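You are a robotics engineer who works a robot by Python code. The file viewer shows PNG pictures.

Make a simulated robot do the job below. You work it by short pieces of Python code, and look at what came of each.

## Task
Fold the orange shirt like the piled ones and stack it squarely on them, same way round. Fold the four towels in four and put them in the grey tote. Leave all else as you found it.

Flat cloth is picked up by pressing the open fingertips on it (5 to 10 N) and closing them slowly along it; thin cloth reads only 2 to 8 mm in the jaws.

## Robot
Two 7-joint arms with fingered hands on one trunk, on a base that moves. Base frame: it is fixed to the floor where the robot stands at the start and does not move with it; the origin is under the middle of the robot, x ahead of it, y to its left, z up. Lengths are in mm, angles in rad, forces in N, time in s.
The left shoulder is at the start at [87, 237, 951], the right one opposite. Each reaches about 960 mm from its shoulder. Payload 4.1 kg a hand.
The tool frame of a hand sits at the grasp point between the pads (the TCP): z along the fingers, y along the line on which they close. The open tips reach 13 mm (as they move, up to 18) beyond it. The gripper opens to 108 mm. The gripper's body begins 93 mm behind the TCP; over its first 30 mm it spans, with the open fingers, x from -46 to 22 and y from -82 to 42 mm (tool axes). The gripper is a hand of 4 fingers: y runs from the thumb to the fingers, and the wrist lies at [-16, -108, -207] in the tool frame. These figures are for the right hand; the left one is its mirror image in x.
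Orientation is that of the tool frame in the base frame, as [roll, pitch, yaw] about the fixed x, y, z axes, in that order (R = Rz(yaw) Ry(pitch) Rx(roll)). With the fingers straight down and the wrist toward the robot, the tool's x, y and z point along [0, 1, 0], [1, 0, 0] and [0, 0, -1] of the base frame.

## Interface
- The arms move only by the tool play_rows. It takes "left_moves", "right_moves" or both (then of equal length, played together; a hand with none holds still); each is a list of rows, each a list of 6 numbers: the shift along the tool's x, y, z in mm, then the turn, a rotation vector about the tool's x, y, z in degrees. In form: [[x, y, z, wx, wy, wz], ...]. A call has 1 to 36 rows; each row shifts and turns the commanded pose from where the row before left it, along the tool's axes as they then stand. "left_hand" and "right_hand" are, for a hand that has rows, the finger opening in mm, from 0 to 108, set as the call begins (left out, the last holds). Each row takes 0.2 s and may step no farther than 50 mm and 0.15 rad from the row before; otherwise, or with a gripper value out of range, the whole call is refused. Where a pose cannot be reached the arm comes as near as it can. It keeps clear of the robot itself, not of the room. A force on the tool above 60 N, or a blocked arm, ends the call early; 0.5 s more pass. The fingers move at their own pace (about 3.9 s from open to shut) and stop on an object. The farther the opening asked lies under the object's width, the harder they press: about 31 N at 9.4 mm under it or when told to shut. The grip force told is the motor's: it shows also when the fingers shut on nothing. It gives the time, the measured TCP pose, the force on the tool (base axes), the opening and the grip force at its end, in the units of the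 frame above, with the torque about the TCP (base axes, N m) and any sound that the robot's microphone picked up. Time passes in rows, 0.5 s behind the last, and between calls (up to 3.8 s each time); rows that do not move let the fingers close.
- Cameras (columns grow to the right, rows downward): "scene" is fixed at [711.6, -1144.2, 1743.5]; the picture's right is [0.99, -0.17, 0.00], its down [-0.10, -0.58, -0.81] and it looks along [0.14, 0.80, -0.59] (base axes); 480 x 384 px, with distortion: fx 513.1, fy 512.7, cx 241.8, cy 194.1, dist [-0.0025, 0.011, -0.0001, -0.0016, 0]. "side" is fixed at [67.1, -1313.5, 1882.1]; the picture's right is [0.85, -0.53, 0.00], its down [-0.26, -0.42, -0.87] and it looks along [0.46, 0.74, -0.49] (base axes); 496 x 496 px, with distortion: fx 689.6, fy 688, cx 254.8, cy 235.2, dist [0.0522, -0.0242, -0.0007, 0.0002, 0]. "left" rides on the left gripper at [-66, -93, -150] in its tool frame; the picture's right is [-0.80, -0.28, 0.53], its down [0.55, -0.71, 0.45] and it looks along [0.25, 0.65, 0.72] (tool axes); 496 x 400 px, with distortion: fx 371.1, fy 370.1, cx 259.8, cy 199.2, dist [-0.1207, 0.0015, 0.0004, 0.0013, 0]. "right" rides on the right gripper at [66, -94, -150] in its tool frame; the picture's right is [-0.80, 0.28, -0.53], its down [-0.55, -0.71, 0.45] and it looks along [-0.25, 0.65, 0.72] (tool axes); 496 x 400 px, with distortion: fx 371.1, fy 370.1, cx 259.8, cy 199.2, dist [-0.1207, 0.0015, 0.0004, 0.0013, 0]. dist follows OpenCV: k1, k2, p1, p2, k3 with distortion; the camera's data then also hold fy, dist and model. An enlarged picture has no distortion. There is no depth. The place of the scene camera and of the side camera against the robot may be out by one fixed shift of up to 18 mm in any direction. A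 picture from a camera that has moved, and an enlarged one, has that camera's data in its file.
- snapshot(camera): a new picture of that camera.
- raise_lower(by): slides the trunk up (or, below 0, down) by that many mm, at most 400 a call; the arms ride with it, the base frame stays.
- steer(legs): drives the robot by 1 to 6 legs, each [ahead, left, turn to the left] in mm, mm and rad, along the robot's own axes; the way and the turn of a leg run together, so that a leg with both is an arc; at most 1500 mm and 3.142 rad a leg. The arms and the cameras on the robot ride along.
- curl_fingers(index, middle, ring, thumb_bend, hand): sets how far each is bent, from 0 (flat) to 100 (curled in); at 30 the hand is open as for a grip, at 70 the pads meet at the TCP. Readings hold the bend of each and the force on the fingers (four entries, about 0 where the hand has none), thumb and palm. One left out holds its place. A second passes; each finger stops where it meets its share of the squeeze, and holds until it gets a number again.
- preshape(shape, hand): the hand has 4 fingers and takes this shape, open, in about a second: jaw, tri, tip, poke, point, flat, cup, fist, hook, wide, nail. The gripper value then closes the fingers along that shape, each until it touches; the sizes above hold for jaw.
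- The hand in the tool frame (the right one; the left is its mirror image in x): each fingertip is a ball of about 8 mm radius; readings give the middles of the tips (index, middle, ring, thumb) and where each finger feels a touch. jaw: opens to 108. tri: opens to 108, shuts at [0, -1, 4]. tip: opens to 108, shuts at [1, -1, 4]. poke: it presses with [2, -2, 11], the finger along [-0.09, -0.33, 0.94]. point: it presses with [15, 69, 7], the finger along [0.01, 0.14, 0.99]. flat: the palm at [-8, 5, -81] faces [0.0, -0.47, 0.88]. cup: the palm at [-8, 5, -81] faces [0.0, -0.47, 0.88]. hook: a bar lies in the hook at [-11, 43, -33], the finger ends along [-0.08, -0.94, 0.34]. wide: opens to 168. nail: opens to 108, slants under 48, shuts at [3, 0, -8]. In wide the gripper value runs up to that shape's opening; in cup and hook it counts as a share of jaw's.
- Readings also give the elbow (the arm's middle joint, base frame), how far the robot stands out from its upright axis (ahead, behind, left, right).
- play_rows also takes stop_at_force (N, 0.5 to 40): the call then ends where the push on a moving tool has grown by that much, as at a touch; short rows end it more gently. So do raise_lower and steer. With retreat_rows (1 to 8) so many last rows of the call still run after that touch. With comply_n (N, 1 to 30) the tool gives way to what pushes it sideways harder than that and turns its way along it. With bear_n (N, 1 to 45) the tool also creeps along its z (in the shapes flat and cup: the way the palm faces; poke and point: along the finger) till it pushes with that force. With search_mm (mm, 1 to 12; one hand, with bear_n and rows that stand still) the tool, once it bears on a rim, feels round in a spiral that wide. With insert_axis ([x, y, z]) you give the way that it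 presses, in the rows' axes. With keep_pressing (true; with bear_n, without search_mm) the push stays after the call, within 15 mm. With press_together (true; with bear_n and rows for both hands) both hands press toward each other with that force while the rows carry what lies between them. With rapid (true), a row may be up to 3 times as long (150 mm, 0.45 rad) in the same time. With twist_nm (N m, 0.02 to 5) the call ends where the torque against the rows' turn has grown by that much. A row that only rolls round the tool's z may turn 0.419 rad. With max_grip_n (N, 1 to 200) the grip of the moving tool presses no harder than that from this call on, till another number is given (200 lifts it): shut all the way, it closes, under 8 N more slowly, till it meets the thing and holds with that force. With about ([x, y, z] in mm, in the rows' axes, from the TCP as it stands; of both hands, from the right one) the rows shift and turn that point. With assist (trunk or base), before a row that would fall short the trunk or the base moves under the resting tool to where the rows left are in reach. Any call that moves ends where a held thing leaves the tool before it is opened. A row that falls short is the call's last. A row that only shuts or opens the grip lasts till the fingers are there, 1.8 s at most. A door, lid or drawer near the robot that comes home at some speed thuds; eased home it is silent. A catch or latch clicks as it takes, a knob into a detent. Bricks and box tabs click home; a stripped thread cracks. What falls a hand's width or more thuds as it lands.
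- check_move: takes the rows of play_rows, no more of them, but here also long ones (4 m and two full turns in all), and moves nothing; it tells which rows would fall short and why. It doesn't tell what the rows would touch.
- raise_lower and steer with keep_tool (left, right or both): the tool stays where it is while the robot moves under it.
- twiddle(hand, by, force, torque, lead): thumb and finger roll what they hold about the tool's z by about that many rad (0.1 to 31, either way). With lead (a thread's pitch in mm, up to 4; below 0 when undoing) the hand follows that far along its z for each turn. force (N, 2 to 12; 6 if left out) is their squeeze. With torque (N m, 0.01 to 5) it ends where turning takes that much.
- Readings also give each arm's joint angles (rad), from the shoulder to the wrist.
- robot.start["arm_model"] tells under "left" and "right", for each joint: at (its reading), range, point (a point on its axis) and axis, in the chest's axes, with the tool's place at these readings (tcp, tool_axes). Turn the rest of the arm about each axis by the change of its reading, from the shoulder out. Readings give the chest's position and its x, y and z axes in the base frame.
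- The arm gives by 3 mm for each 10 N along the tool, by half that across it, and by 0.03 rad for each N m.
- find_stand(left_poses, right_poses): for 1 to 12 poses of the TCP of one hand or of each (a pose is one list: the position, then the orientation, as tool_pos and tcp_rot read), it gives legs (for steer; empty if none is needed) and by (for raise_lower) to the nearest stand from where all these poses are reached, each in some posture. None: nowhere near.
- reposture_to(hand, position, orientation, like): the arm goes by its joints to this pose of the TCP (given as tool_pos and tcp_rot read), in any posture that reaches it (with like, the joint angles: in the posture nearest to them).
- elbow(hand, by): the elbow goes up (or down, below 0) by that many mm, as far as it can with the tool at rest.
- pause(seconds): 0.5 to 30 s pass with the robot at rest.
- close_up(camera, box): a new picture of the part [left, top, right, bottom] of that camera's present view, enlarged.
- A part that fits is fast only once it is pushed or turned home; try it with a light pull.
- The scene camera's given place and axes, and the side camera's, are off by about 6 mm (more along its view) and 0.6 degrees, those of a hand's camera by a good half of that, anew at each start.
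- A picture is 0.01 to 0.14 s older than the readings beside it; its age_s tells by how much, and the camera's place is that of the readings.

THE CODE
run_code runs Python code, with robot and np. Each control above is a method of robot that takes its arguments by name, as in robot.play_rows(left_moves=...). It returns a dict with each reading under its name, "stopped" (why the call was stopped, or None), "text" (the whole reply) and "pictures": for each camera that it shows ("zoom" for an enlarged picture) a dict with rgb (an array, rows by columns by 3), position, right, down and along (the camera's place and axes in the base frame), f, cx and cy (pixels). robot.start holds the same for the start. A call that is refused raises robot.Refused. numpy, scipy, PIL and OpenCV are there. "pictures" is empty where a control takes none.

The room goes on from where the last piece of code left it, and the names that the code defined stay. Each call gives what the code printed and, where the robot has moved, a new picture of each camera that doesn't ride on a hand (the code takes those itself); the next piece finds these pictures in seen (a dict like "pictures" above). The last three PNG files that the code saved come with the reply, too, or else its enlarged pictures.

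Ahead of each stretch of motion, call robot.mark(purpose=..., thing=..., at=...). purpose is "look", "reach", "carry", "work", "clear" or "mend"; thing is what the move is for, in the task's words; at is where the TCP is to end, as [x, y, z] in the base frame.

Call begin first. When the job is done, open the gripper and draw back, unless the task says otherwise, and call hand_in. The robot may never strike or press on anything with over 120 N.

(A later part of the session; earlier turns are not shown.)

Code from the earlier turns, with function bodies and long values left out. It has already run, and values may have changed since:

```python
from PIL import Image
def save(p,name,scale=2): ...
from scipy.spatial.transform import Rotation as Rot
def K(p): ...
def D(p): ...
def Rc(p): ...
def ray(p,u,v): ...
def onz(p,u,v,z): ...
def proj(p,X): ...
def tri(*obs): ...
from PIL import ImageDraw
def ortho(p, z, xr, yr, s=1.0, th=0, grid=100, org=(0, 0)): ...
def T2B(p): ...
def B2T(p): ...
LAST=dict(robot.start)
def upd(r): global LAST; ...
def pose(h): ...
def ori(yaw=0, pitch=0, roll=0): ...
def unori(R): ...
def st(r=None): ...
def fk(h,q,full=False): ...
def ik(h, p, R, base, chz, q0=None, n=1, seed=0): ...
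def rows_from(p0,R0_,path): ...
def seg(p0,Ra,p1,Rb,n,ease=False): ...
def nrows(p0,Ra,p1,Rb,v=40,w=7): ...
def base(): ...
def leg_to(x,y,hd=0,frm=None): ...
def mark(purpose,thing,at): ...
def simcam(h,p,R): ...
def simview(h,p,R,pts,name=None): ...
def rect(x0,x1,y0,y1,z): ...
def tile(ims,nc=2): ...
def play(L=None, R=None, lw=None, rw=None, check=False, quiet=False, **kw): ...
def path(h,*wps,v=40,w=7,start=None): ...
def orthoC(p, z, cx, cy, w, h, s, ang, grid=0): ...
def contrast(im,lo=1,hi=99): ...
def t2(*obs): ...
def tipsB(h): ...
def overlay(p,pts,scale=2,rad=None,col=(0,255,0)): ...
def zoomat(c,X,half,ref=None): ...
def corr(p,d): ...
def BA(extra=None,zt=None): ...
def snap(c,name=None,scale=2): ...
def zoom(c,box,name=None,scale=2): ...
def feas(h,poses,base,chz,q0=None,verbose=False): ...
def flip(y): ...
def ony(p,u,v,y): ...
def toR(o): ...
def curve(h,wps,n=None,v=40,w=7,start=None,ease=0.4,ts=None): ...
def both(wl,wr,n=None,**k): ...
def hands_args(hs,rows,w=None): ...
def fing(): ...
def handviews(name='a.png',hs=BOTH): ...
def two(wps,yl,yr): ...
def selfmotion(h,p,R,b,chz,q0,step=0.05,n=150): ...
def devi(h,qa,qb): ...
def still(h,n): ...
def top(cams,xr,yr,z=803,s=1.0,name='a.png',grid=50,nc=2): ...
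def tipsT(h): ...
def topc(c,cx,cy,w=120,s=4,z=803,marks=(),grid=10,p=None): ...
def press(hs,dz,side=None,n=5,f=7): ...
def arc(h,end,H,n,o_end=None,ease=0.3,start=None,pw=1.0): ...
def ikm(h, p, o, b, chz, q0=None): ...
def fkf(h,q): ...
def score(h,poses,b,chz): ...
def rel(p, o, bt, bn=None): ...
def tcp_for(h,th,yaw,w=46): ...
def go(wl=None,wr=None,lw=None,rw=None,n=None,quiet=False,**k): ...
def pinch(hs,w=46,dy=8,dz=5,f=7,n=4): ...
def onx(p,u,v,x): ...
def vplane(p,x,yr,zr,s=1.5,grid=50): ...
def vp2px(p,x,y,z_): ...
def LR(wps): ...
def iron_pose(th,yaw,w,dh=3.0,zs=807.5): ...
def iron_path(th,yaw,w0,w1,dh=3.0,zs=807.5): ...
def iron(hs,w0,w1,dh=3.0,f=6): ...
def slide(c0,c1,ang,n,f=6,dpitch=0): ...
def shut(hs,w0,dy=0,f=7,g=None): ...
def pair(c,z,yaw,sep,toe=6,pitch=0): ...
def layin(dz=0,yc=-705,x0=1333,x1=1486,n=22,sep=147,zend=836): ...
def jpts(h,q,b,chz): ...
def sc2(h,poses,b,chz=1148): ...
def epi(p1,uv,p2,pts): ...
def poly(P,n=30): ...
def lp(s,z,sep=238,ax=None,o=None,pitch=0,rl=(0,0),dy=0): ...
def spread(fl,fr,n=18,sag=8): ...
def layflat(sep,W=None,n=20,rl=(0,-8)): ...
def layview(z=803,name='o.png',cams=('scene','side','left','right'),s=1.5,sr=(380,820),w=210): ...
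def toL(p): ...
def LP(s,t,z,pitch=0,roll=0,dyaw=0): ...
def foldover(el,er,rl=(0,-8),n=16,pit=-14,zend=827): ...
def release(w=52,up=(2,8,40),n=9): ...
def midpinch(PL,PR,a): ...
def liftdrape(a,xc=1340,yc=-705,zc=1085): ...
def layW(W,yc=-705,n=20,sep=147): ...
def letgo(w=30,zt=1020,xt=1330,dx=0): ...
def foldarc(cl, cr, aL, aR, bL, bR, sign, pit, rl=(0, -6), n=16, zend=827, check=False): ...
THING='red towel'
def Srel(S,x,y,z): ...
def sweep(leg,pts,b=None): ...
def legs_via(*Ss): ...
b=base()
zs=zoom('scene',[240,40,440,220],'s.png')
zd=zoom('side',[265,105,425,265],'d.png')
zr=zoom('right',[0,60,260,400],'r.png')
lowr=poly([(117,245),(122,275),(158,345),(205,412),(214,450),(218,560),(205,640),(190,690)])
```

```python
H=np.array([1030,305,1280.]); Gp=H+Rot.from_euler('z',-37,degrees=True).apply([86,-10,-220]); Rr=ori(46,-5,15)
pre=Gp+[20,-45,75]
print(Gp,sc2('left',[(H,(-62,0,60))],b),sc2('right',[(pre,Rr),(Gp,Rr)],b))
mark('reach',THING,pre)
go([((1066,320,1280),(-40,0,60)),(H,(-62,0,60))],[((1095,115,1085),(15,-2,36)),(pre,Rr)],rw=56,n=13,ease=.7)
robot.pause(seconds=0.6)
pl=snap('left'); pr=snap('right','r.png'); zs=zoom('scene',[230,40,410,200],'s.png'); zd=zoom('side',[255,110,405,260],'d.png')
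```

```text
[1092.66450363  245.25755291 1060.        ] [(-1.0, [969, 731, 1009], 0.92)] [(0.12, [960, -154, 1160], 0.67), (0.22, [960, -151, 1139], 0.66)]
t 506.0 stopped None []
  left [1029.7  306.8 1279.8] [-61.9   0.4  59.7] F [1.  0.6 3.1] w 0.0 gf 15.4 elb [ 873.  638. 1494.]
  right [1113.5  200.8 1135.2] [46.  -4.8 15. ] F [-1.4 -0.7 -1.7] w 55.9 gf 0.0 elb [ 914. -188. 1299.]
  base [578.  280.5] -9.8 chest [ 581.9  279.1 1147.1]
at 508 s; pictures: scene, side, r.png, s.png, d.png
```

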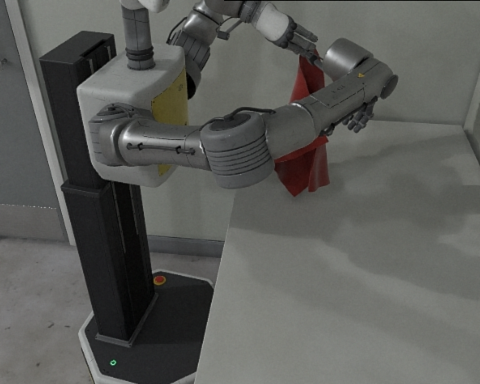

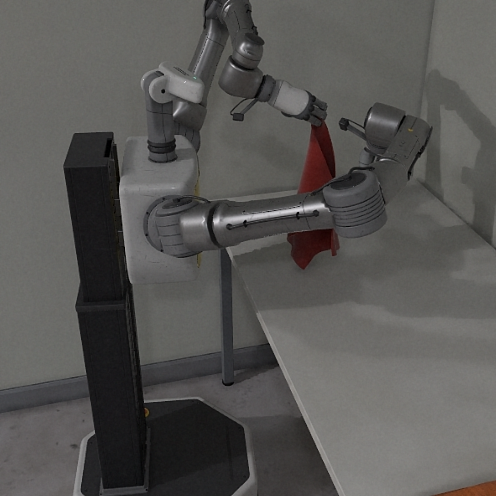

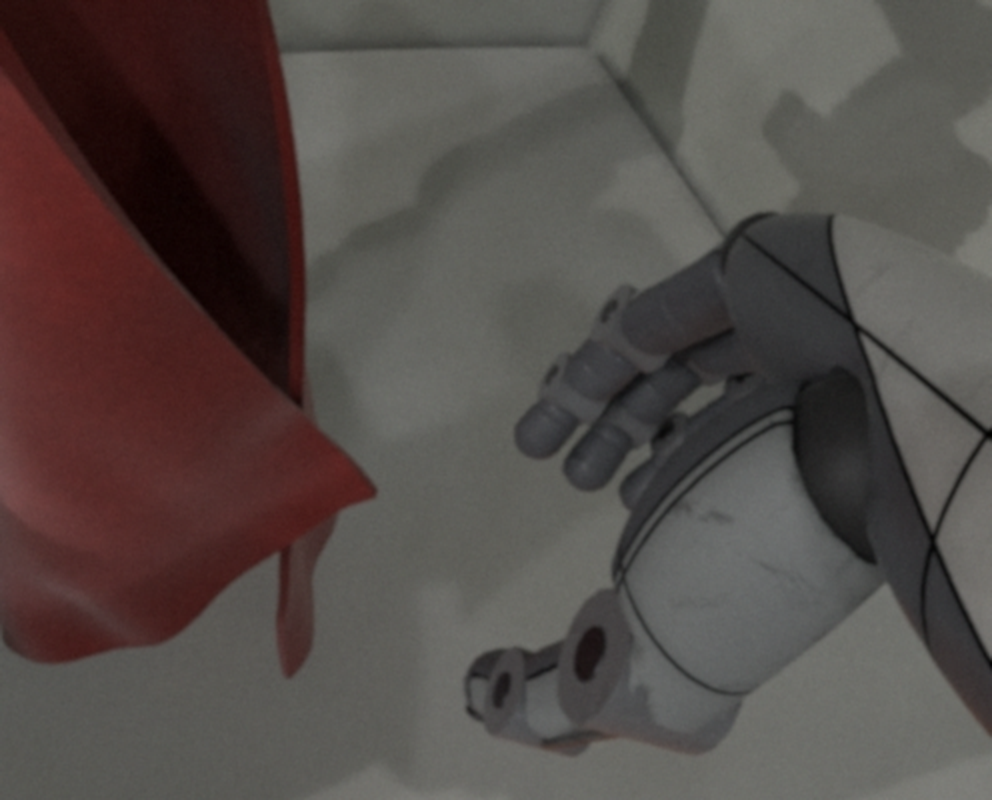

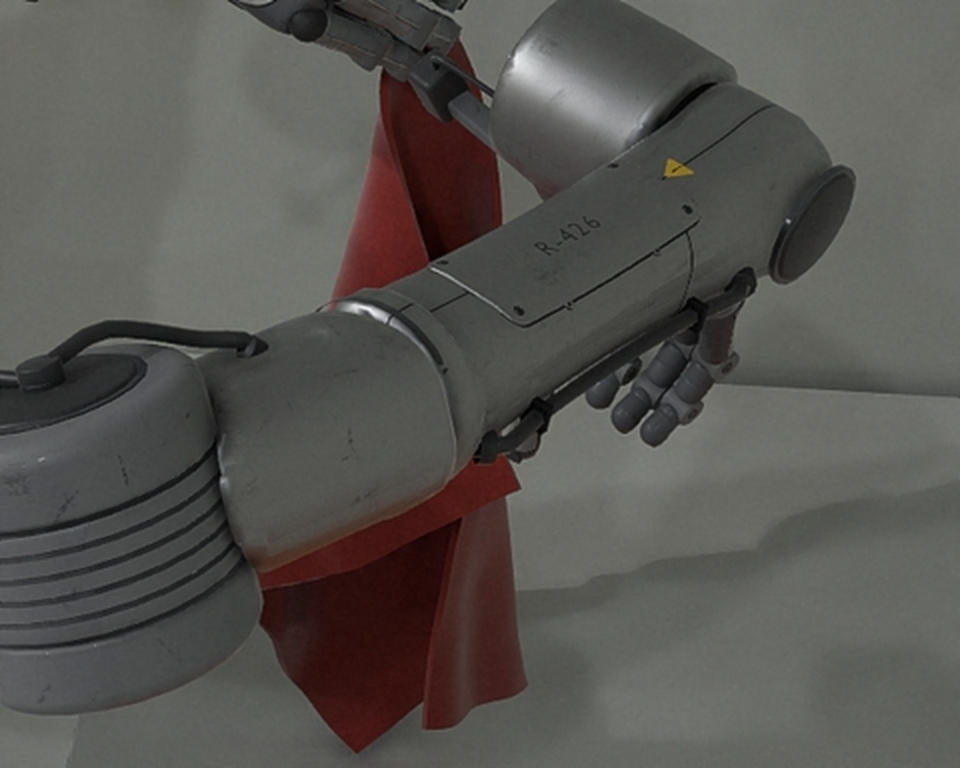

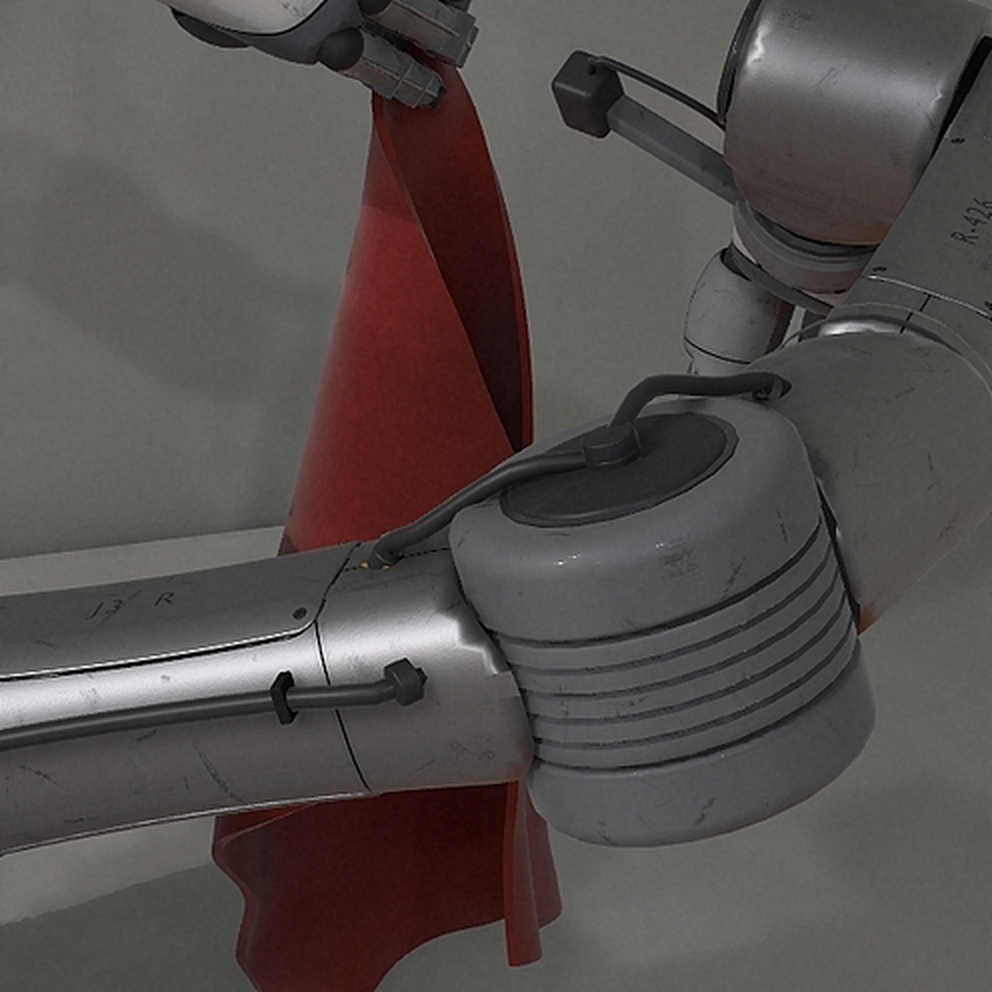

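```python
print(t2((pr,375,492),(zs,521,488)))
```

```text
(array([1100.6,  256.5, 1059.5]), [0.5, 0.5])
at 508 s; pictures: none, as the robot has not moved
```

```python
tile([Image.fromarray(pr['rgb']),Image.fromarray(zs['rgb'])]).save('a.png')
st()
```

```text
  left [1029.7  306.8 1279.8] [-61.9   0.4  59.7] F [1.  0.6 3.1] w 0.0 gf 15.4 elb [ 873.  638. 1494.]
  right [1113.5  200.8 1135.2] [46.  -4.8 15. ] F [-1.4 -0.7 -1.7] w 55.9 gf 0.0 elb [ 914. -188. 1299.]
  base [578.  280.5] -9.8 chest [ 581.9  279.1 1147.1]
at 508 s; pictures: a.png
```

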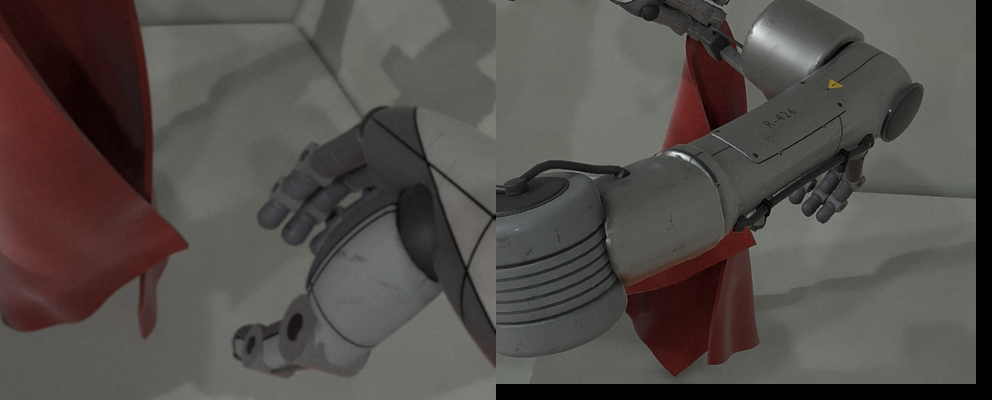

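```python
G,_=t2((pr,375,492),(zs,521,488))
ims=[];Z={}
for c,hw in(('scene',30),('side',40),('right',110),('left',130)):
    p=snap(c); uv=proj(p,T2B([G]))[0]; h_,w_=p['rgb'].shape[:2]
    print(c,uv)
    box=[int(max(0,uv[0]-hw)),int(max(0,uv[1]-hw)),int(min(w_,uv[0]+hw)),int(min(h_,uv[1]+hw))]
    try:
        z=zoom(c,box); Z[c]=z
        im=Image.fromarray(z['rgb']); d=ImageDraw.Draw(im); u=proj(z,T2B([G]))[0]; d.ellipse([u[0]-4,u[1]-4,u[0]+4,u[1]+4],outline=(0,255,0)); ims.append(im); print(im.size,u)
    except Exception as e: print(c,e)
tile(ims).save('a.png')
for uv in[(335,512),(282,550)]:
    print('long',epi(pr,uv,zs,poly([(521,488),(460,517),(380,550),(280,585)],40)))
```

```text
scene [328.36092432 141.64334603]
(480, 384) [242.09896706 195.98639489]
side [345.66552537 202.72634668]
(496, 496) [252.45839051 252.3592511 ]
right [187.73229967 245.53553189]
(496, 394) [257.24975907 192.58576977]
left [489.03532846 144.02268337]
(496, 394) [415.01602357 203.04185316]
long (0.0, array([1086.4,  257.1, 1049.6]))
long (0.2, array([1065.4,  252.8, 1039. ]))
at 508 s; pictures: a.png
```

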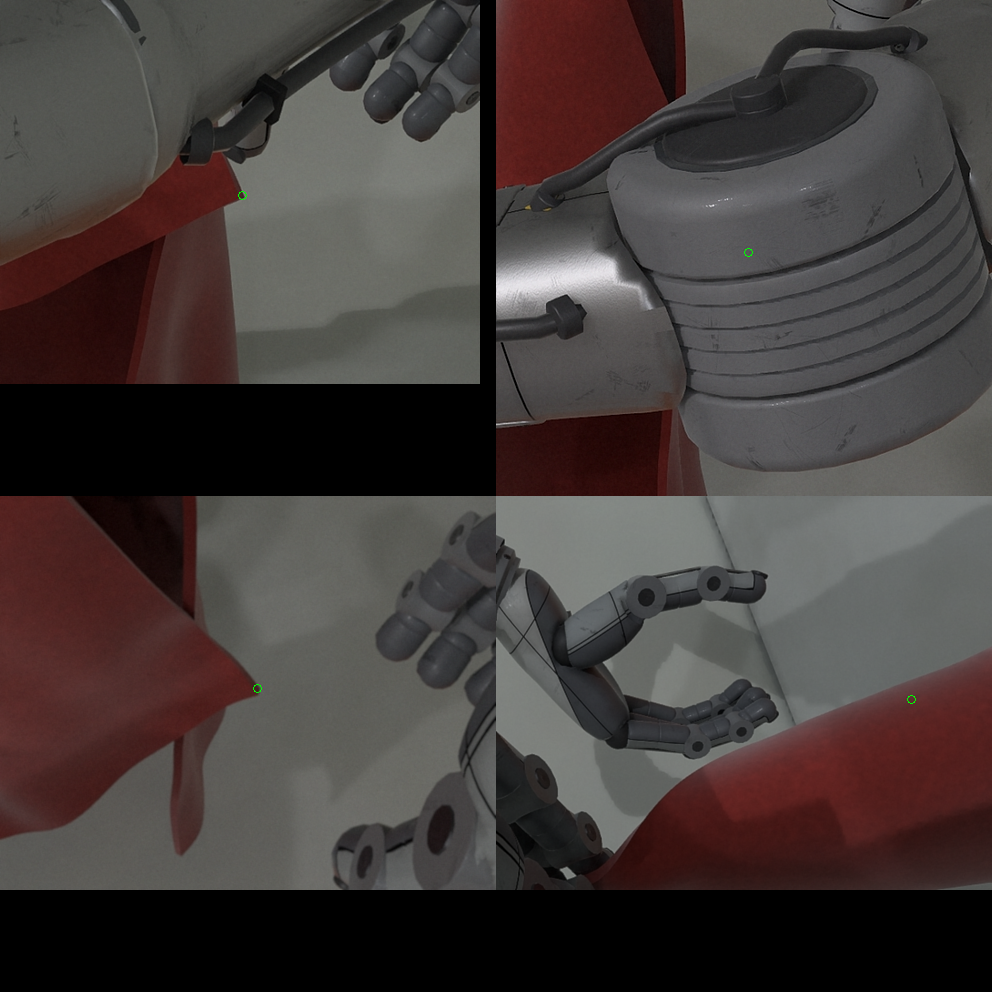

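```python
a,b=Z['scene'],Z['right']
D=lambda P:[(2*u+.5,2*v+.5) for u,v in P]
print(t2((a,*D([(244,197)])[0]),(b,*D([(259,196)])[0])))
se=poly(D([(259,194),(240,168),(222,148),(193,120),(140,65),(75,0)]),40)
le=poly(D([(259,197),(235,204),(215,213),(175,243),(110,281),(60,328),(0,345)]),40)
for q in[(236,178),(228,162),(223,153)]: print('short',epi(a,D([q])[0],b,se))
for q in[(205,216),(165,237),(80,275),(0,310)]: print('long',epi(a,D([q])[0],b,le))
pk=pose('left')[0]
for q in[(222,148),(193,120),(140,65),(75,0)]:
    o,d=ray(b,*q); o=B2T(o); d=B2T(d); print(q,[(o+d*t).round() for t in(220,240,260,280)])
```

```text
Traceback (most recent call last):
  File "code12", line 3, in t2
    X,e=tri(*[(p,(u-.5)/2,(v-.5)/2) for p,u,v in obs]); return B2T(X).round(1),e
        ~~~^^^^^^^^^^^^^^^^^^^^^^^^^^^^^^^^^^^^^^^^^^^
  File "code2", line 25, in tri
    o,d=ray(p,u,v);M=np.eye(3)-np.outer(d,d);A+=M;b+=M@o;L.append((M,o))
        ~~~^^^^^^^
  File "code2", line 10, in ray
    x=cv2.undistortPoints(np.array([[[u,v]]],float),K(p),D(p))[0,0]
                                                         ~^^^
  File "code190", line 2, in <lambda>
    D=lambda P:[(2*u+.5,2*v+.5) for u,v in P]
                                    ^^^
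ValueError: too many values to unpack (expected 2)
at 508 s; pictures: none, as the robot has not moved
```

```python
import linecache
def D(p):
    d=p.get('dist',None)
    return np.zeros(5) if d is None else np.array(d,float)
za,zb=Z['scene'],Z['right']
X2=lambda P:[(2*u+.5,2*v+.5) for u,v in P]
print(t2((za,*X2([(244,197)])[0]),(zb,*X2([(259,196)])[0])))
se_=poly(X2([(259,194),(240,168),(222,148),(193,120),(140,65),(75,0)]),40)
le_=poly(X2([(259,197),(235,204),(215,213),(175,243),(110,281),(60,328),(0,345)]),40)
for q in[(236,178),(228,162),(223,153)]: print('short',epi(za,X2([q])[0],zb,se_))
for q in[(205,216),(165,237),(80,275),(0,310)]: print('long',epi(za,X2([q])[0],zb,le_))
for q in[(222,148),(193,120),(140,65),(75,0)]:
    o_,d_=ray(zb,*q); o_=B2T(o_); d_=B2T(d_); print(q,[(o_+d_*t).round() for t in(200,220,240,260,280)])
```

```text
(array([1101. ,  254.6, 1060.2]), [0.3, 0.3])
short (0.0, array([1097.7,  259.7, 1065.8]))
short (0.0, array([1094.5,  267.9, 1068.2]))
short (0.0, array([1092.3,  271. , 1070.4]))
long (0.1, array([1087.1,  257.7, 1048.7]))
long (0.1, array([1071.8,  255.4, 1039.3]))
long (0.2, array([1039.4,  252.1, 1021.1]))
long (0.1, array([1007.7,  244.1, 1007.2]))
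(222, 148) [array([1077.,  247., 1128.]), array([1081.,  256., 1111.]), array([1085.,  264., 1093.]), array([1090.,  273., 1076.]), array([1094.,  281., 1058.])]
(193, 120) [array([1071.,  257., 1132.]), array([1075.,  267., 1115.]), array([1078.,  276., 1098.]), array([1082.,  286., 1080.]), array([1085.,  295., 1063.])]
(140, 65) [array([1060.,  274., 1141.]), array([1063.,  286., 1124.]), array([1065.,  297., 1108.]), array([1067.,  308., 1092.]), array([1070.,  319., 1075.])]
(75, 0) [array([1047.,  292., 1153.]), array([1048.,  305., 1138.]), array([1049.,  318., 1122.]), array([1051.,  331., 1107.]), array([1052.,  344., 1092.])]
at 508 s; pictures: none, as the robot has not moved
```

```python
Zs=zoom('scene',[295,85,375,185]); Zd=zoom('side',[305,130,405,260]); Zr=zoom('right',[0,0,330,400])
tile([Image.fromarray(q['rgb']) for q in(Zs,Zd,Zr,snap('left'))]).save('a.png')
e2=poly(X2([(190,0),(190,60),(190,110)]),40)+poly(X2([(180,245),(177,290),(180,350)]),40)
for q in[(160,240),(148,300),(132,380)]: print('edge2',epi(za,X2([q])[0],zb,e2))
e3=poly(X2([(198,0),(200,110),(205,140),(222,215),(200,260),(204,320)]),40)
for q in[(222,215),(232,280),(240,380)]: print('sil',epi(za,X2([q])[0],zb,e3))
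```

```text
edge2 (1.1, array([1068.7,  251.4, 1040. ]))
edge2 (0.0, array([1067.4,  251.2, 1011.6]))
edge2 (0.0, array([1063.2,  234.6,  983.3]))
sil (0.0, array([1098.4,  316.7, 1014.6]))
sil (0.0, array([1107.5,  337.3,  970.1]))
sil (0.0, array([1116.7,  343.7,  914.3]))
at 508 s; pictures: a.png
```

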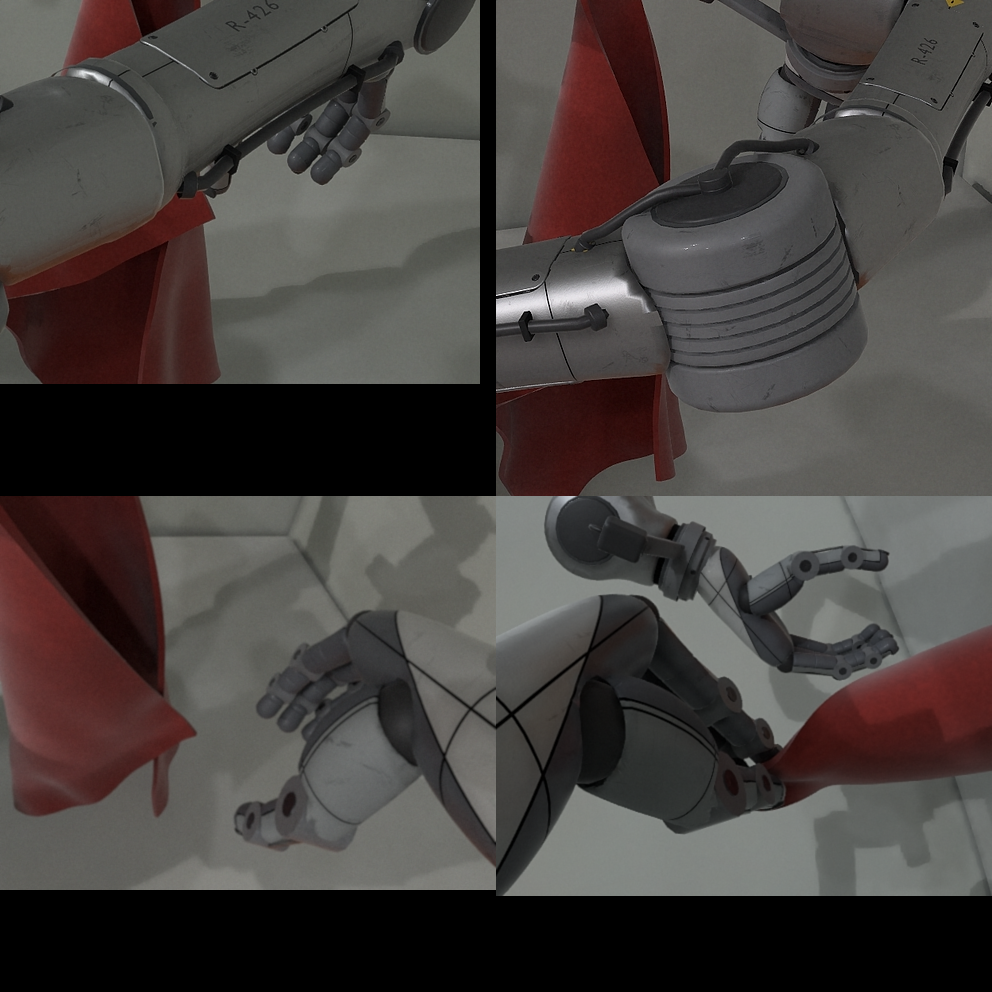

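```python
Zd1=zoom('side',[320,130,380,200]); Zd2=zoom('side',[320,200,380,270]); Zr1=zoom('right',[60,60,260,360]); Zs2=zoom('scene',[300,130,350,200])
tile([Image.fromarray(q['rgb']) for q in(Zd1,Zd2,Zr1,Zs2)]).save('a.png'); print([q['rgb'].shape for q in(Zd1,Zd2,Zr1,Zs2)])
```

```text
[(496, 496, 3), (496, 496, 3), (394, 496, 3), (384, 480, 3)]
at 508 s; pictures: a.png
```

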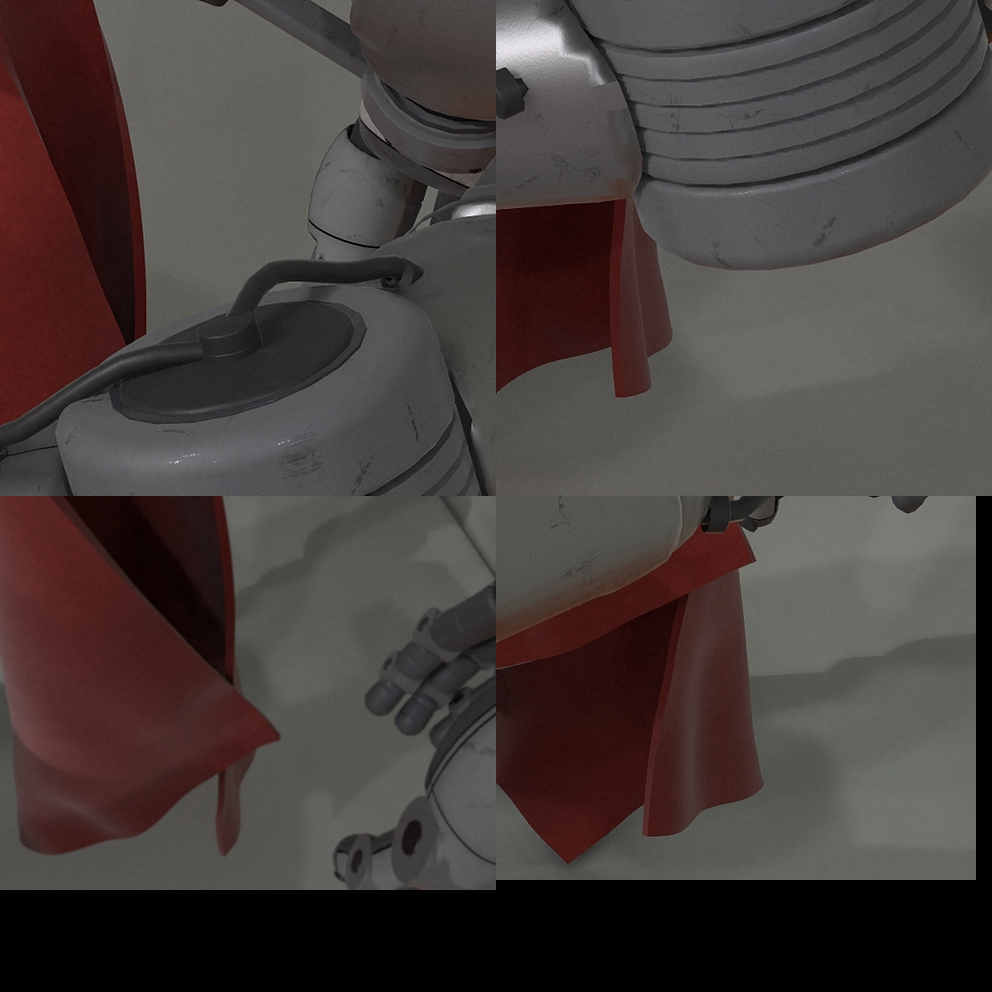

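```python
eR=poly(X2([(218,0),(226,60),(229,120),(230,185)]),40)+poly(X2([(222,278),(220,320),(224,358)]),40)
for q in[(85,0),(105,70),(125,150),(137,230),(140,330)]: print('up',epi(Zd1,X2([q])[0],Zr1,eR))
for q in[(123,205),(118,300),(120,395)]: print('low',epi(Zd2,X2([q])[0],Zr1,eR), epi(Zd2,X2([q])[0],Zs2,poly(X2([(186,100),(170,160),(156,240),(150,338)]),40)))
sR=poly(X2([(68,0),(140,90),(225,180),(255,207),(280,240)]),40)
for q in[(0,20),(35,120),(75,210),(125,340)]: print('short',epi(Zd1,X2([q])[0],Zr1,sR))
```

```text
up (16.3, array([1029.5,  195.9, 1286.4]))
up (9.4, array([1050.8,  244.8, 1242.3]))
up (1.3, array([1076.3,  304.4, 1188.5]))
up (0.0, array([1081.1,  303.2, 1157.2]))
up (0.0, array([1081. ,  294.5, 1120.6]))
low (0.0, array([1074.5,  272.9,  975.6])) (0.2, array([1062.7,  245.2,  992.3]))
low (0.0, array([1074. ,  270.8,  935. ])) (0.1, array([1061.1,  240.5,  953.8]))
low (0.0, array([1069.5,  252.5,  903.6])) (0.3, array([1062.1,  235.6,  914.9]))
short (19.3, array([1021.1,  257.3, 1247.9]))
short (2.3, array([1030.3,  277.2, 1214.6]))
short (0.0, array([1043.5,  272.1, 1182.3]))
short (0.2, array([1066.2,  273.3, 1127.8]))
at 508 s; pictures: none, as the robot has not moved
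```

```python
print(t2((Zd2,*X2([(120,397)])[0]),(Zr1,*X2([(224,358)])[0]),(Zs2,*X2([(148,339)])[0])))
G=np.array([1101,255,1060.]); es=np.array([-.42,.77,.48]); el=np.array([-.81,.02,-.58]); es/=np.linalg.norm(es); el/=np.linalg.norm(el)
g=G+13.5*es+13.5*el; print(g)
for o in[(46,-5,15),(42,-12,22),(42,-15,28),(46,-15,28),(40,-20,30),(38,-12,35)]:
    R=ori(*o); T=g-R.apply([0,-2,4])
    print(o,T.round(1),sc2('right',[(T,o)],base()),'cam',(T+R.apply([66,-94,-150])).round(),'idx',(T+R.apply([9,8,4])).round(),'edge in tool',R.inv().apply(es).round(2),R.inv().apply(el).round(2))
```

```text
(array([1062.2,  230.9,  916.3]), [1.7, 2.9, 1.2])
[1084.35512212  265.66752324 1058.62302682]
(46, -5, 15) [1086.7  266.6 1062.3] [(0.27, [964, -146, 1175], 0.68)] cam [1014.  227. 1232.] idx [1085.  279. 1060.] edge in tool [ 0.94  0.22 -0.27] [ 0.42 -0.5   0.76]
(42, -12, 22) [1087.4  266.4 1061.8] [(0.33, [969, -138, 1172], 0.65)] cam [1041.  231. 1242.] idx [1087.  279. 1060.] edge in tool [ 0.98  0.1  -0.15] [ 0.26 -0.46  0.85]
(42, -15, 28) [1087.7  266.2 1061.5] [(0.34, [970, -133, 1151], 0.62)] cam [1060.  225. 1244.] idx [1087.  279. 1060.] edge in tool [ 1.    0.07 -0.06] [ 0.16 -0.42  0.89]
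(46, -15, 28) [1087.7  266.4 1061.5] [(0.26, [974, -125, 1143], 0.59)] cam [1063.  223. 1244.] idx [1086.  279. 1060.] edge in tool [ 0.99  0.13 -0.08] [ 0.2  -0.38  0.9 ]
(40, -20, 30) [1088.   266.1 1061.2] [(0.38, [973, -129, 1168], 0.63)] cam [1074.  231. 1246.] idx [1088.  279. 1059.] edge in tool [ 1.   -0.   -0.01] [ 0.09 -0.37  0.92]
(38, -12, 35) [1087.8  265.5 1061.4] [(0.42, [958, -153, 1125], 0.66)] cam [1061.  204. 1238.] idx [1088.  278. 1062.] edge in tool [1.   0.04 0.09] [ 0.02 -0.49  0.87]
at 508 s; pictures: none, as the robot has not moved
```

```python
o=(42,-15,28); R=ori(*o); T=g-R.apply([0,-2,4])
pre=T+R.apply([-26,0,-26])
print(pre.round())
mark('reach',THING,T)
go(None,[(pre,(43,-13,25)),(T,o)],rw=40,n=8)
zr=zoom('right',[130,190,370,380]); z2=zoom('scene',[305,115,355,165]); z3=zoom('side',[320,170,390,240])
tile([Image.fromarray(q['rgb']) for q in(zr,z2,z3,snap('left'))]).save('a.png')
```

```text
[1113.  242. 1072.]
t 509.7 stopped None []
  left [1030.3  307.1 1278.9] [-61.9   0.5  59.7] F [0.2 0.8 4. ] w 0.0 gf 15.4 elb [ 873.  637. 1494.]
  right [1087.7  266.4 1061.5] [ 42.  -15.1  28.1] F [-0.8  1.1 -0.8] w 40.7 gf 0.1 elb [ 955. -148. 1261.]
  base [578.  280.6] -9.8 chest [ 582.2  279.7 1147.5]
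at 510 s; pictures: scene, side, a.png
```

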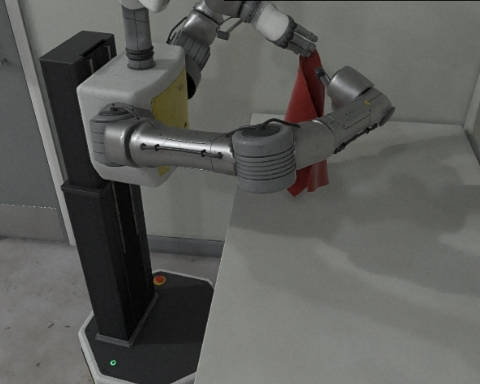

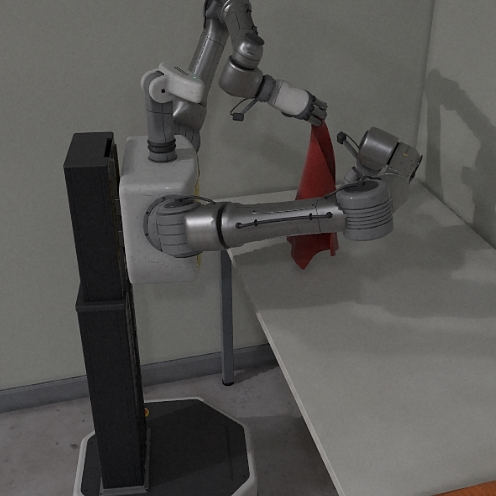

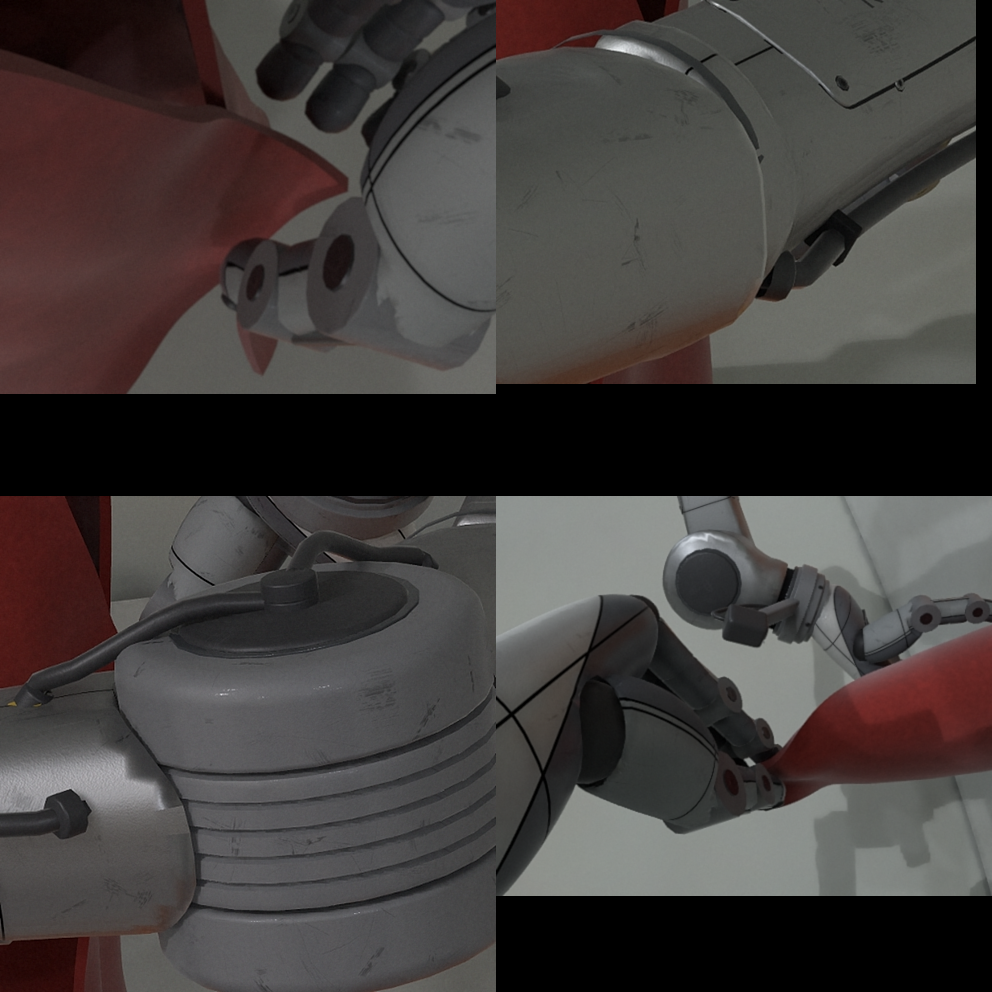

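```python
p_,R_=pose('right')
tip,e=t2((zr,*X2([(348,186)])[0]),(zb,*X2([(259,196)])[0])); print(tip,e,R_.inv().apply(tip-p_).round(1))
print(t2((zr,*X2([(348,186)])[0]),(zb,*X2([(259,196)])[0]),(za,*X2([(244,197)])[0])))
for q in[(195,0),(205,50),(214,100)]:
    e,X=epi(zr,X2([q])[0],Zr1,poly(X2([(218,0),(226,60),(229,120),(230,185),(226,230),(222,278)]),40)); print('other',e,X,R_.inv().apply(X-p_).round(1))
for q in[(300,148),(250,122),(200,114),(100,92)]:
    e,X=epi(zr,X2([q])[0],zb,se_); print('short',e,X,R_.inv().apply(X-p_).round(1))
im=Image.fromarray(zr['rgb']).resize((992,788),Image.LANCZOS); d=ImageDraw.Draw(im)
for v,c in(([9,8,4],'lime'),([-10,8,4],'cyan'),([1,-9,3],'yellow'),([0,-1,4],'white')):
    u=proj(zr,T2B([p_+R_.apply(v)]))[0]*2; d.ellipse([u[0]-5,u[1]-5,u[0]+5,u[1]+5],outline=c)
im.save('a.png')
```

```text
[1099.4  253.9 1062.1] [0.7, 0.7] [-14.8   0.2  -8.7]
(array([1100.3,  254.4, 1060.2]), [1.2, 0.3, 0.9])
other 0.0 [1064.5  249.  1201.7] [  62.5  -64.4 -111.6]
other 0.0 [1060.1  236.7 1222.1] [  64.8  -80.8 -129.2]
other 0.0 [1058.5  232.3 1229.9] [  65.9  -86.8 -136. ]
short 0.0 [1088.3  262.5 1087.9] [  8.8  -9.  -23.6]
short 0.0 [1079.7  269.7 1100.4] [ 24.1 -13.8 -28.6]
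short 0.1 [1069.   267.3 1126.9] [ 39.7 -29.9 -46.5]
short 0.0 [1056.2  265.4 1158.5] [ 59.1 -48.5 -67.5]
at 510 s; pictures: a.png
```

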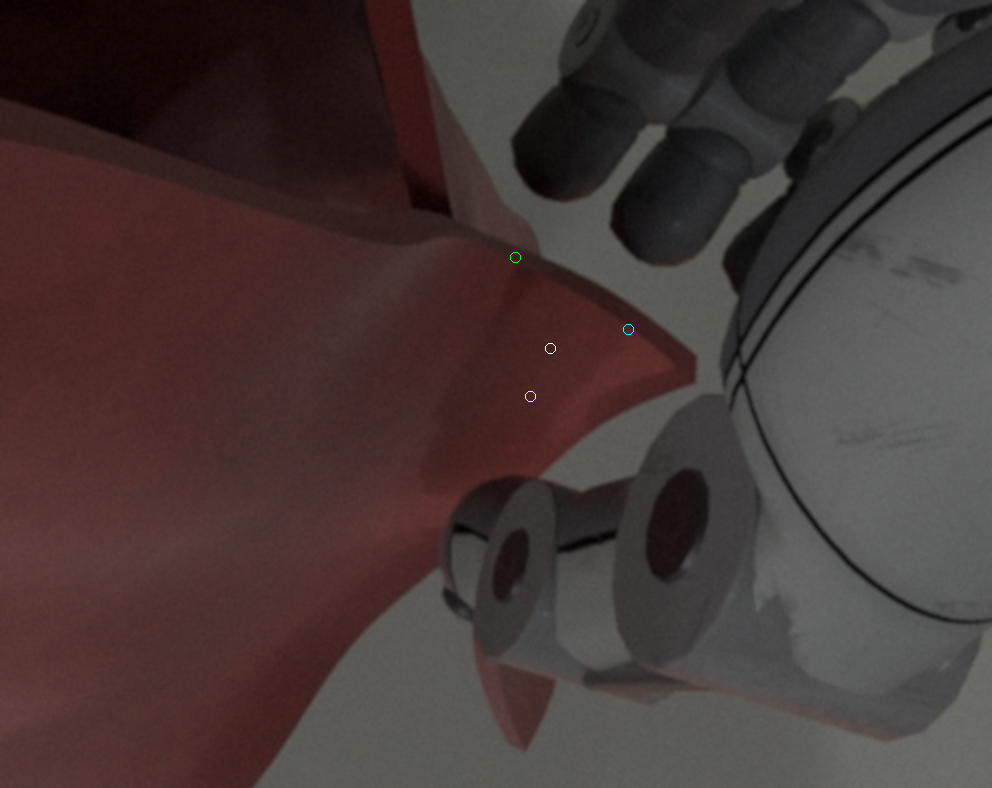

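```python
mark('work',THING,pose('right')[0])
play(None,still('right',8),rw=0,max_grip_n=16); fing()
zr=zoom('right',[130,190,370,380]); z2=zoom('scene',[280,40,380,200]); z3=zoom('side',[280,110,400,280])
tile([Image.fromarray(q['rgb']) for q in(zr,z2,z3,snap('right'))]).save('a.png')
```

```text
t 513.7 stopped None []
  left [1030.2  306.9 1278.9] [-61.9   0.5  59.7] F [0.3 1.1 3.1] w 0.0 gf 15.6 elb [ 873.  636. 1494.]
  right [1087.8  266.8 1061.6] [ 42.  -15.   28.2] F [-0.9  0.9 -1. ] w 0.0 gf 15.8 elb [ 955. -148. 1261.]
  base [578.  280.5] -9.8 chest [ 582.2  279.6 1147.4]
  left ff [0.1, 0.1, 0.1, 0.0, 0.0, 0.0] tips [[-8.8, 3.8, 5.2], [9.8, 1.7, 5.2], [26.3, -0.5, 0.5], [-1.0, -9.6, 4.3]]
  right ff [0.0, 0.0, 0.0, 0.1, 0.0, 0.1] tips [[11.7, 0.8, 4.9], [-9.0, 2.0, 5.0], [-27.5, 0.2, 0.6], [-0.3, -11.0, 5.2]]
at 514 s; pictures: scene, side, a.png
```

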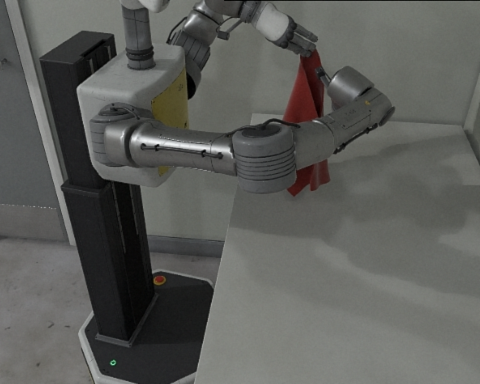

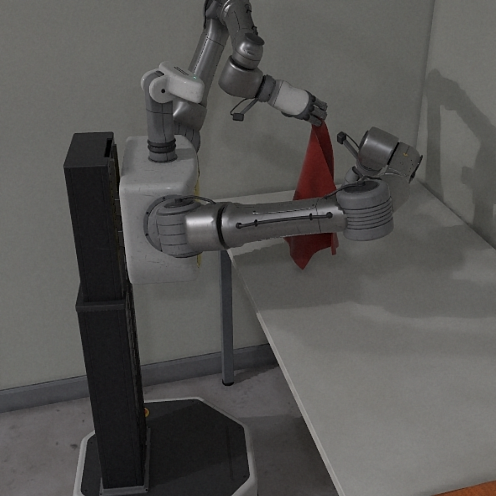

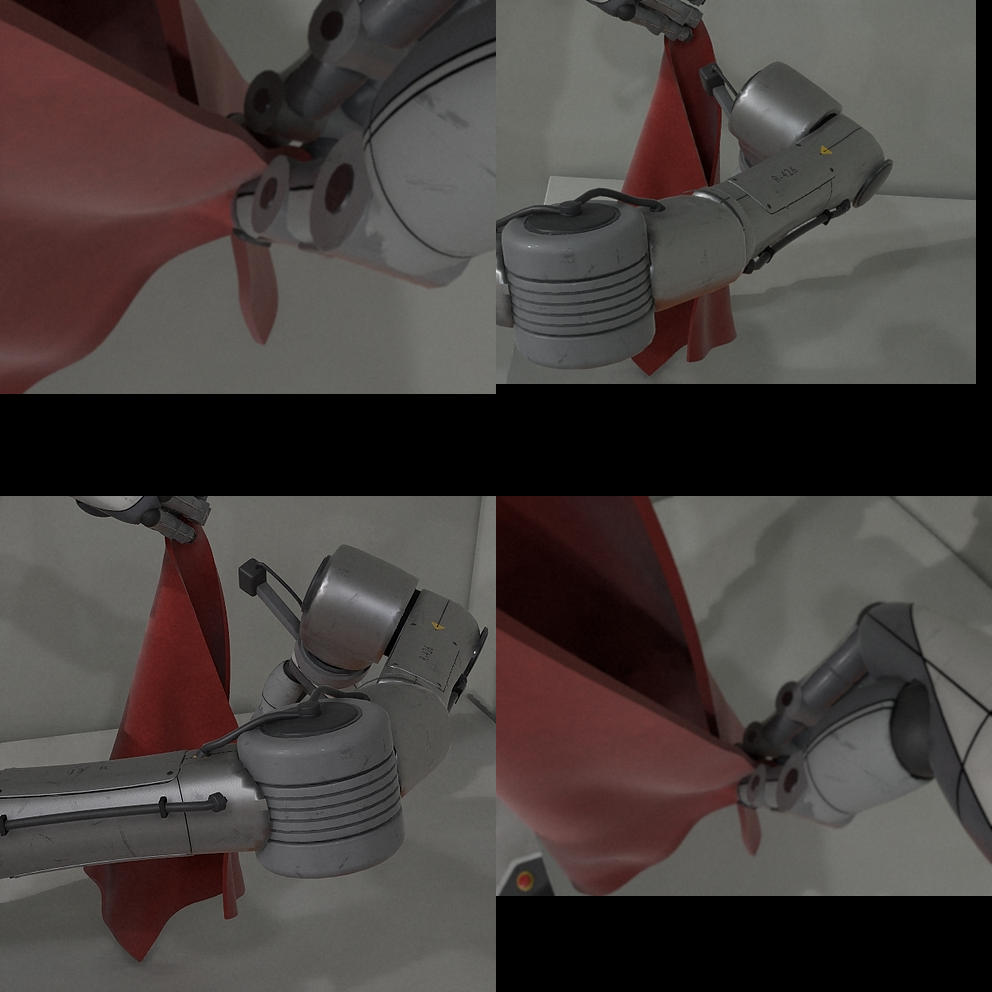

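```python
sep=240
fl,fr=lp(700,1215,sep,rl=(0,-8)); print(fl,fr)
L,R=spread(fl,fr,n=18)
r=play(L,R,check=True)
for i in range(0,18,2):
    pl,Rl=L[i]; p2,R2=R[i]
    ptsL=[pl+Rl.apply(v) for v in([-66,-93,-150],[0,0,-90],[16,-108,-207],[0,60,-50])]; ptsR=[p2+R2.apply(v) for v in([66,-94,-150],[0,0,-90],[-16,-108,-207],[0,60,-50],[0,-40,-260])]
    print(i,pl.round(),p2.round(),round(float(np.linalg.norm(pl-p2))),'min',round(min(np.linalg.norm(a_-b_) for a_ in ptsL for b_ in ptsR)))
print(sc2('left',L[::3],base())); print(sc2('right',R[::3],base()))
```

```text
((np.float64(1309.4866923035918), np.float64(239.56320540394591), 1215), (-22, 0, 0)) ((np.float64(1219.5811098837728), np.float64(17.039080307916947), 1215), (-22, 0, -8))
every row is in reach
left fingertips at the last pose, as now bent (base frame): [[1322.0, -140.0, 1210.0], [1332.0, -124.0, 1210.0], [1341.0, -110.0, 1214.0], [1316.0, -125.0, 1211.0]]
right fingertips at the last pose, as now bent (base frame): [[1184.0, -312.0, 1211.0], [1172.0, -329.0, 1213.0], [1159.0, -341.0, 1220.0], [1167.0, -314.0, 1211.0]]
0 [1039.  305. 1277.] [1092.  255. 1063.] 226 min 68
2 [1063.  299. 1271.] [1103.  224. 1063.] 225 min 65
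4 [1094.  292. 1264.] [1118.  185. 1068.] 225 min 77
6 [1130.  283. 1256.] [1134.  143. 1080.] 225 min 103
8 [1170.  273. 1247.] [1151.  103. 1100.] 226 min 126
10 [1209.  264. 1238.] [1169.   69. 1126.] 228 min 123
12 [1246.  255. 1230.] [1186.   45. 1156.] 231 min 105
14 [1277.  247. 1222.] [1202.   29. 1184.] 234 min 94
16 [1301.  242. 1217.] [1215.   21. 1206.] 237 min 88
[(0.27, [934, 634, 1451], 1.09), (0.35, [941, 634, 1445], 1.09), (0.37, [979, 628, 1408], 1.06), (0.39, [1014, 615, 1365], 0.99), (0.39, [1038, 596, 1333], 0.92), (0.38, [1057, 573, 1303], 0.83)]
[(0.35, [965, -144, 1165], 0.67), (0.44, [952, -168, 1159], 0.72), (0.5, [933, -195, 1180], 0.82), (0.46, [914, -211, 1231], 0.92), (0.44, [900, -203, 1293], 0.97), (0.42, [895, -178, 1344], 0.95)]
at 514 s; pictures: scene, side
```

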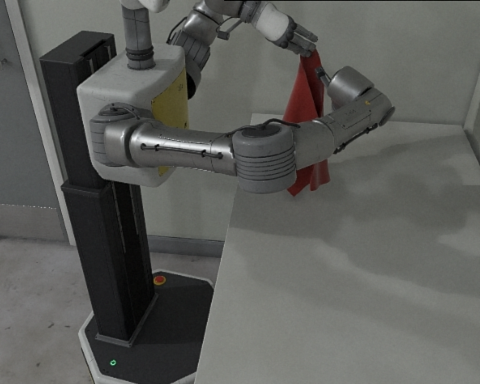

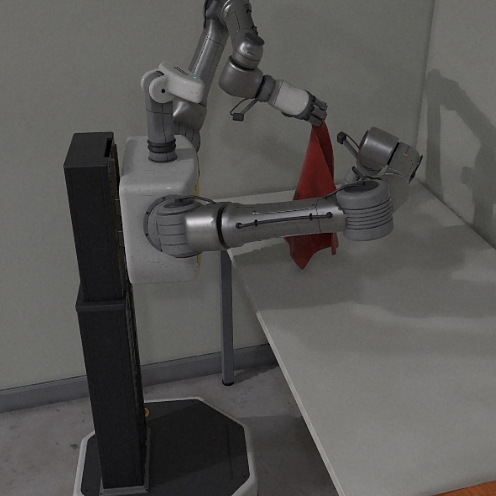

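```python
mark('work',THING,(np.array(fl[0])+fr[0])/2)
play(L,R); fing()
z2=zoom('scene',[290,30,470,240]); z3=zoom('side',[280,100,460,320])
tile([Image.fromarray(q['rgb']) for q in(z2,z3,snap('left'),snap('right'))]).save('a.png')
```

```text
t 518.3 stopped None []
  left [1309.   239.5 1215. ] [-22.2  -0.2   0.4] F [0.5 1.1 0.1] w 0.0 gf 15.9 elb [1027.  568. 1373.]
  right [1219.    17.2 1216.3] [-22.1   0.1  -8.1] F [ 0.1 -1.  -2. ] w 0.0 gf 15.9 elb [ 865. -144. 1419.]
  base [578.  280.5] -9.8 chest [ 583.2  279.  1148.1]
  left ff [0.0, 0.0, 0.0, 0.0, 0.0, 0.0] tips [[-8.8, 3.8, 5.2], [9.8, 1.7, 5.2], [26.3, -0.5, 0.5], [-1.0, -9.6, 4.3]]
  right ff [0.0, 0.1, 0.1, 0.0, 0.0, 0.0] tips [[11.7, 0.8, 4.9], [-9.1, 1.8, 5.4], [-27.5, 0.2, 0.6], [1.4, -10.6, 4.1]]
at 520 s; pictures: scene, side, a.png
```

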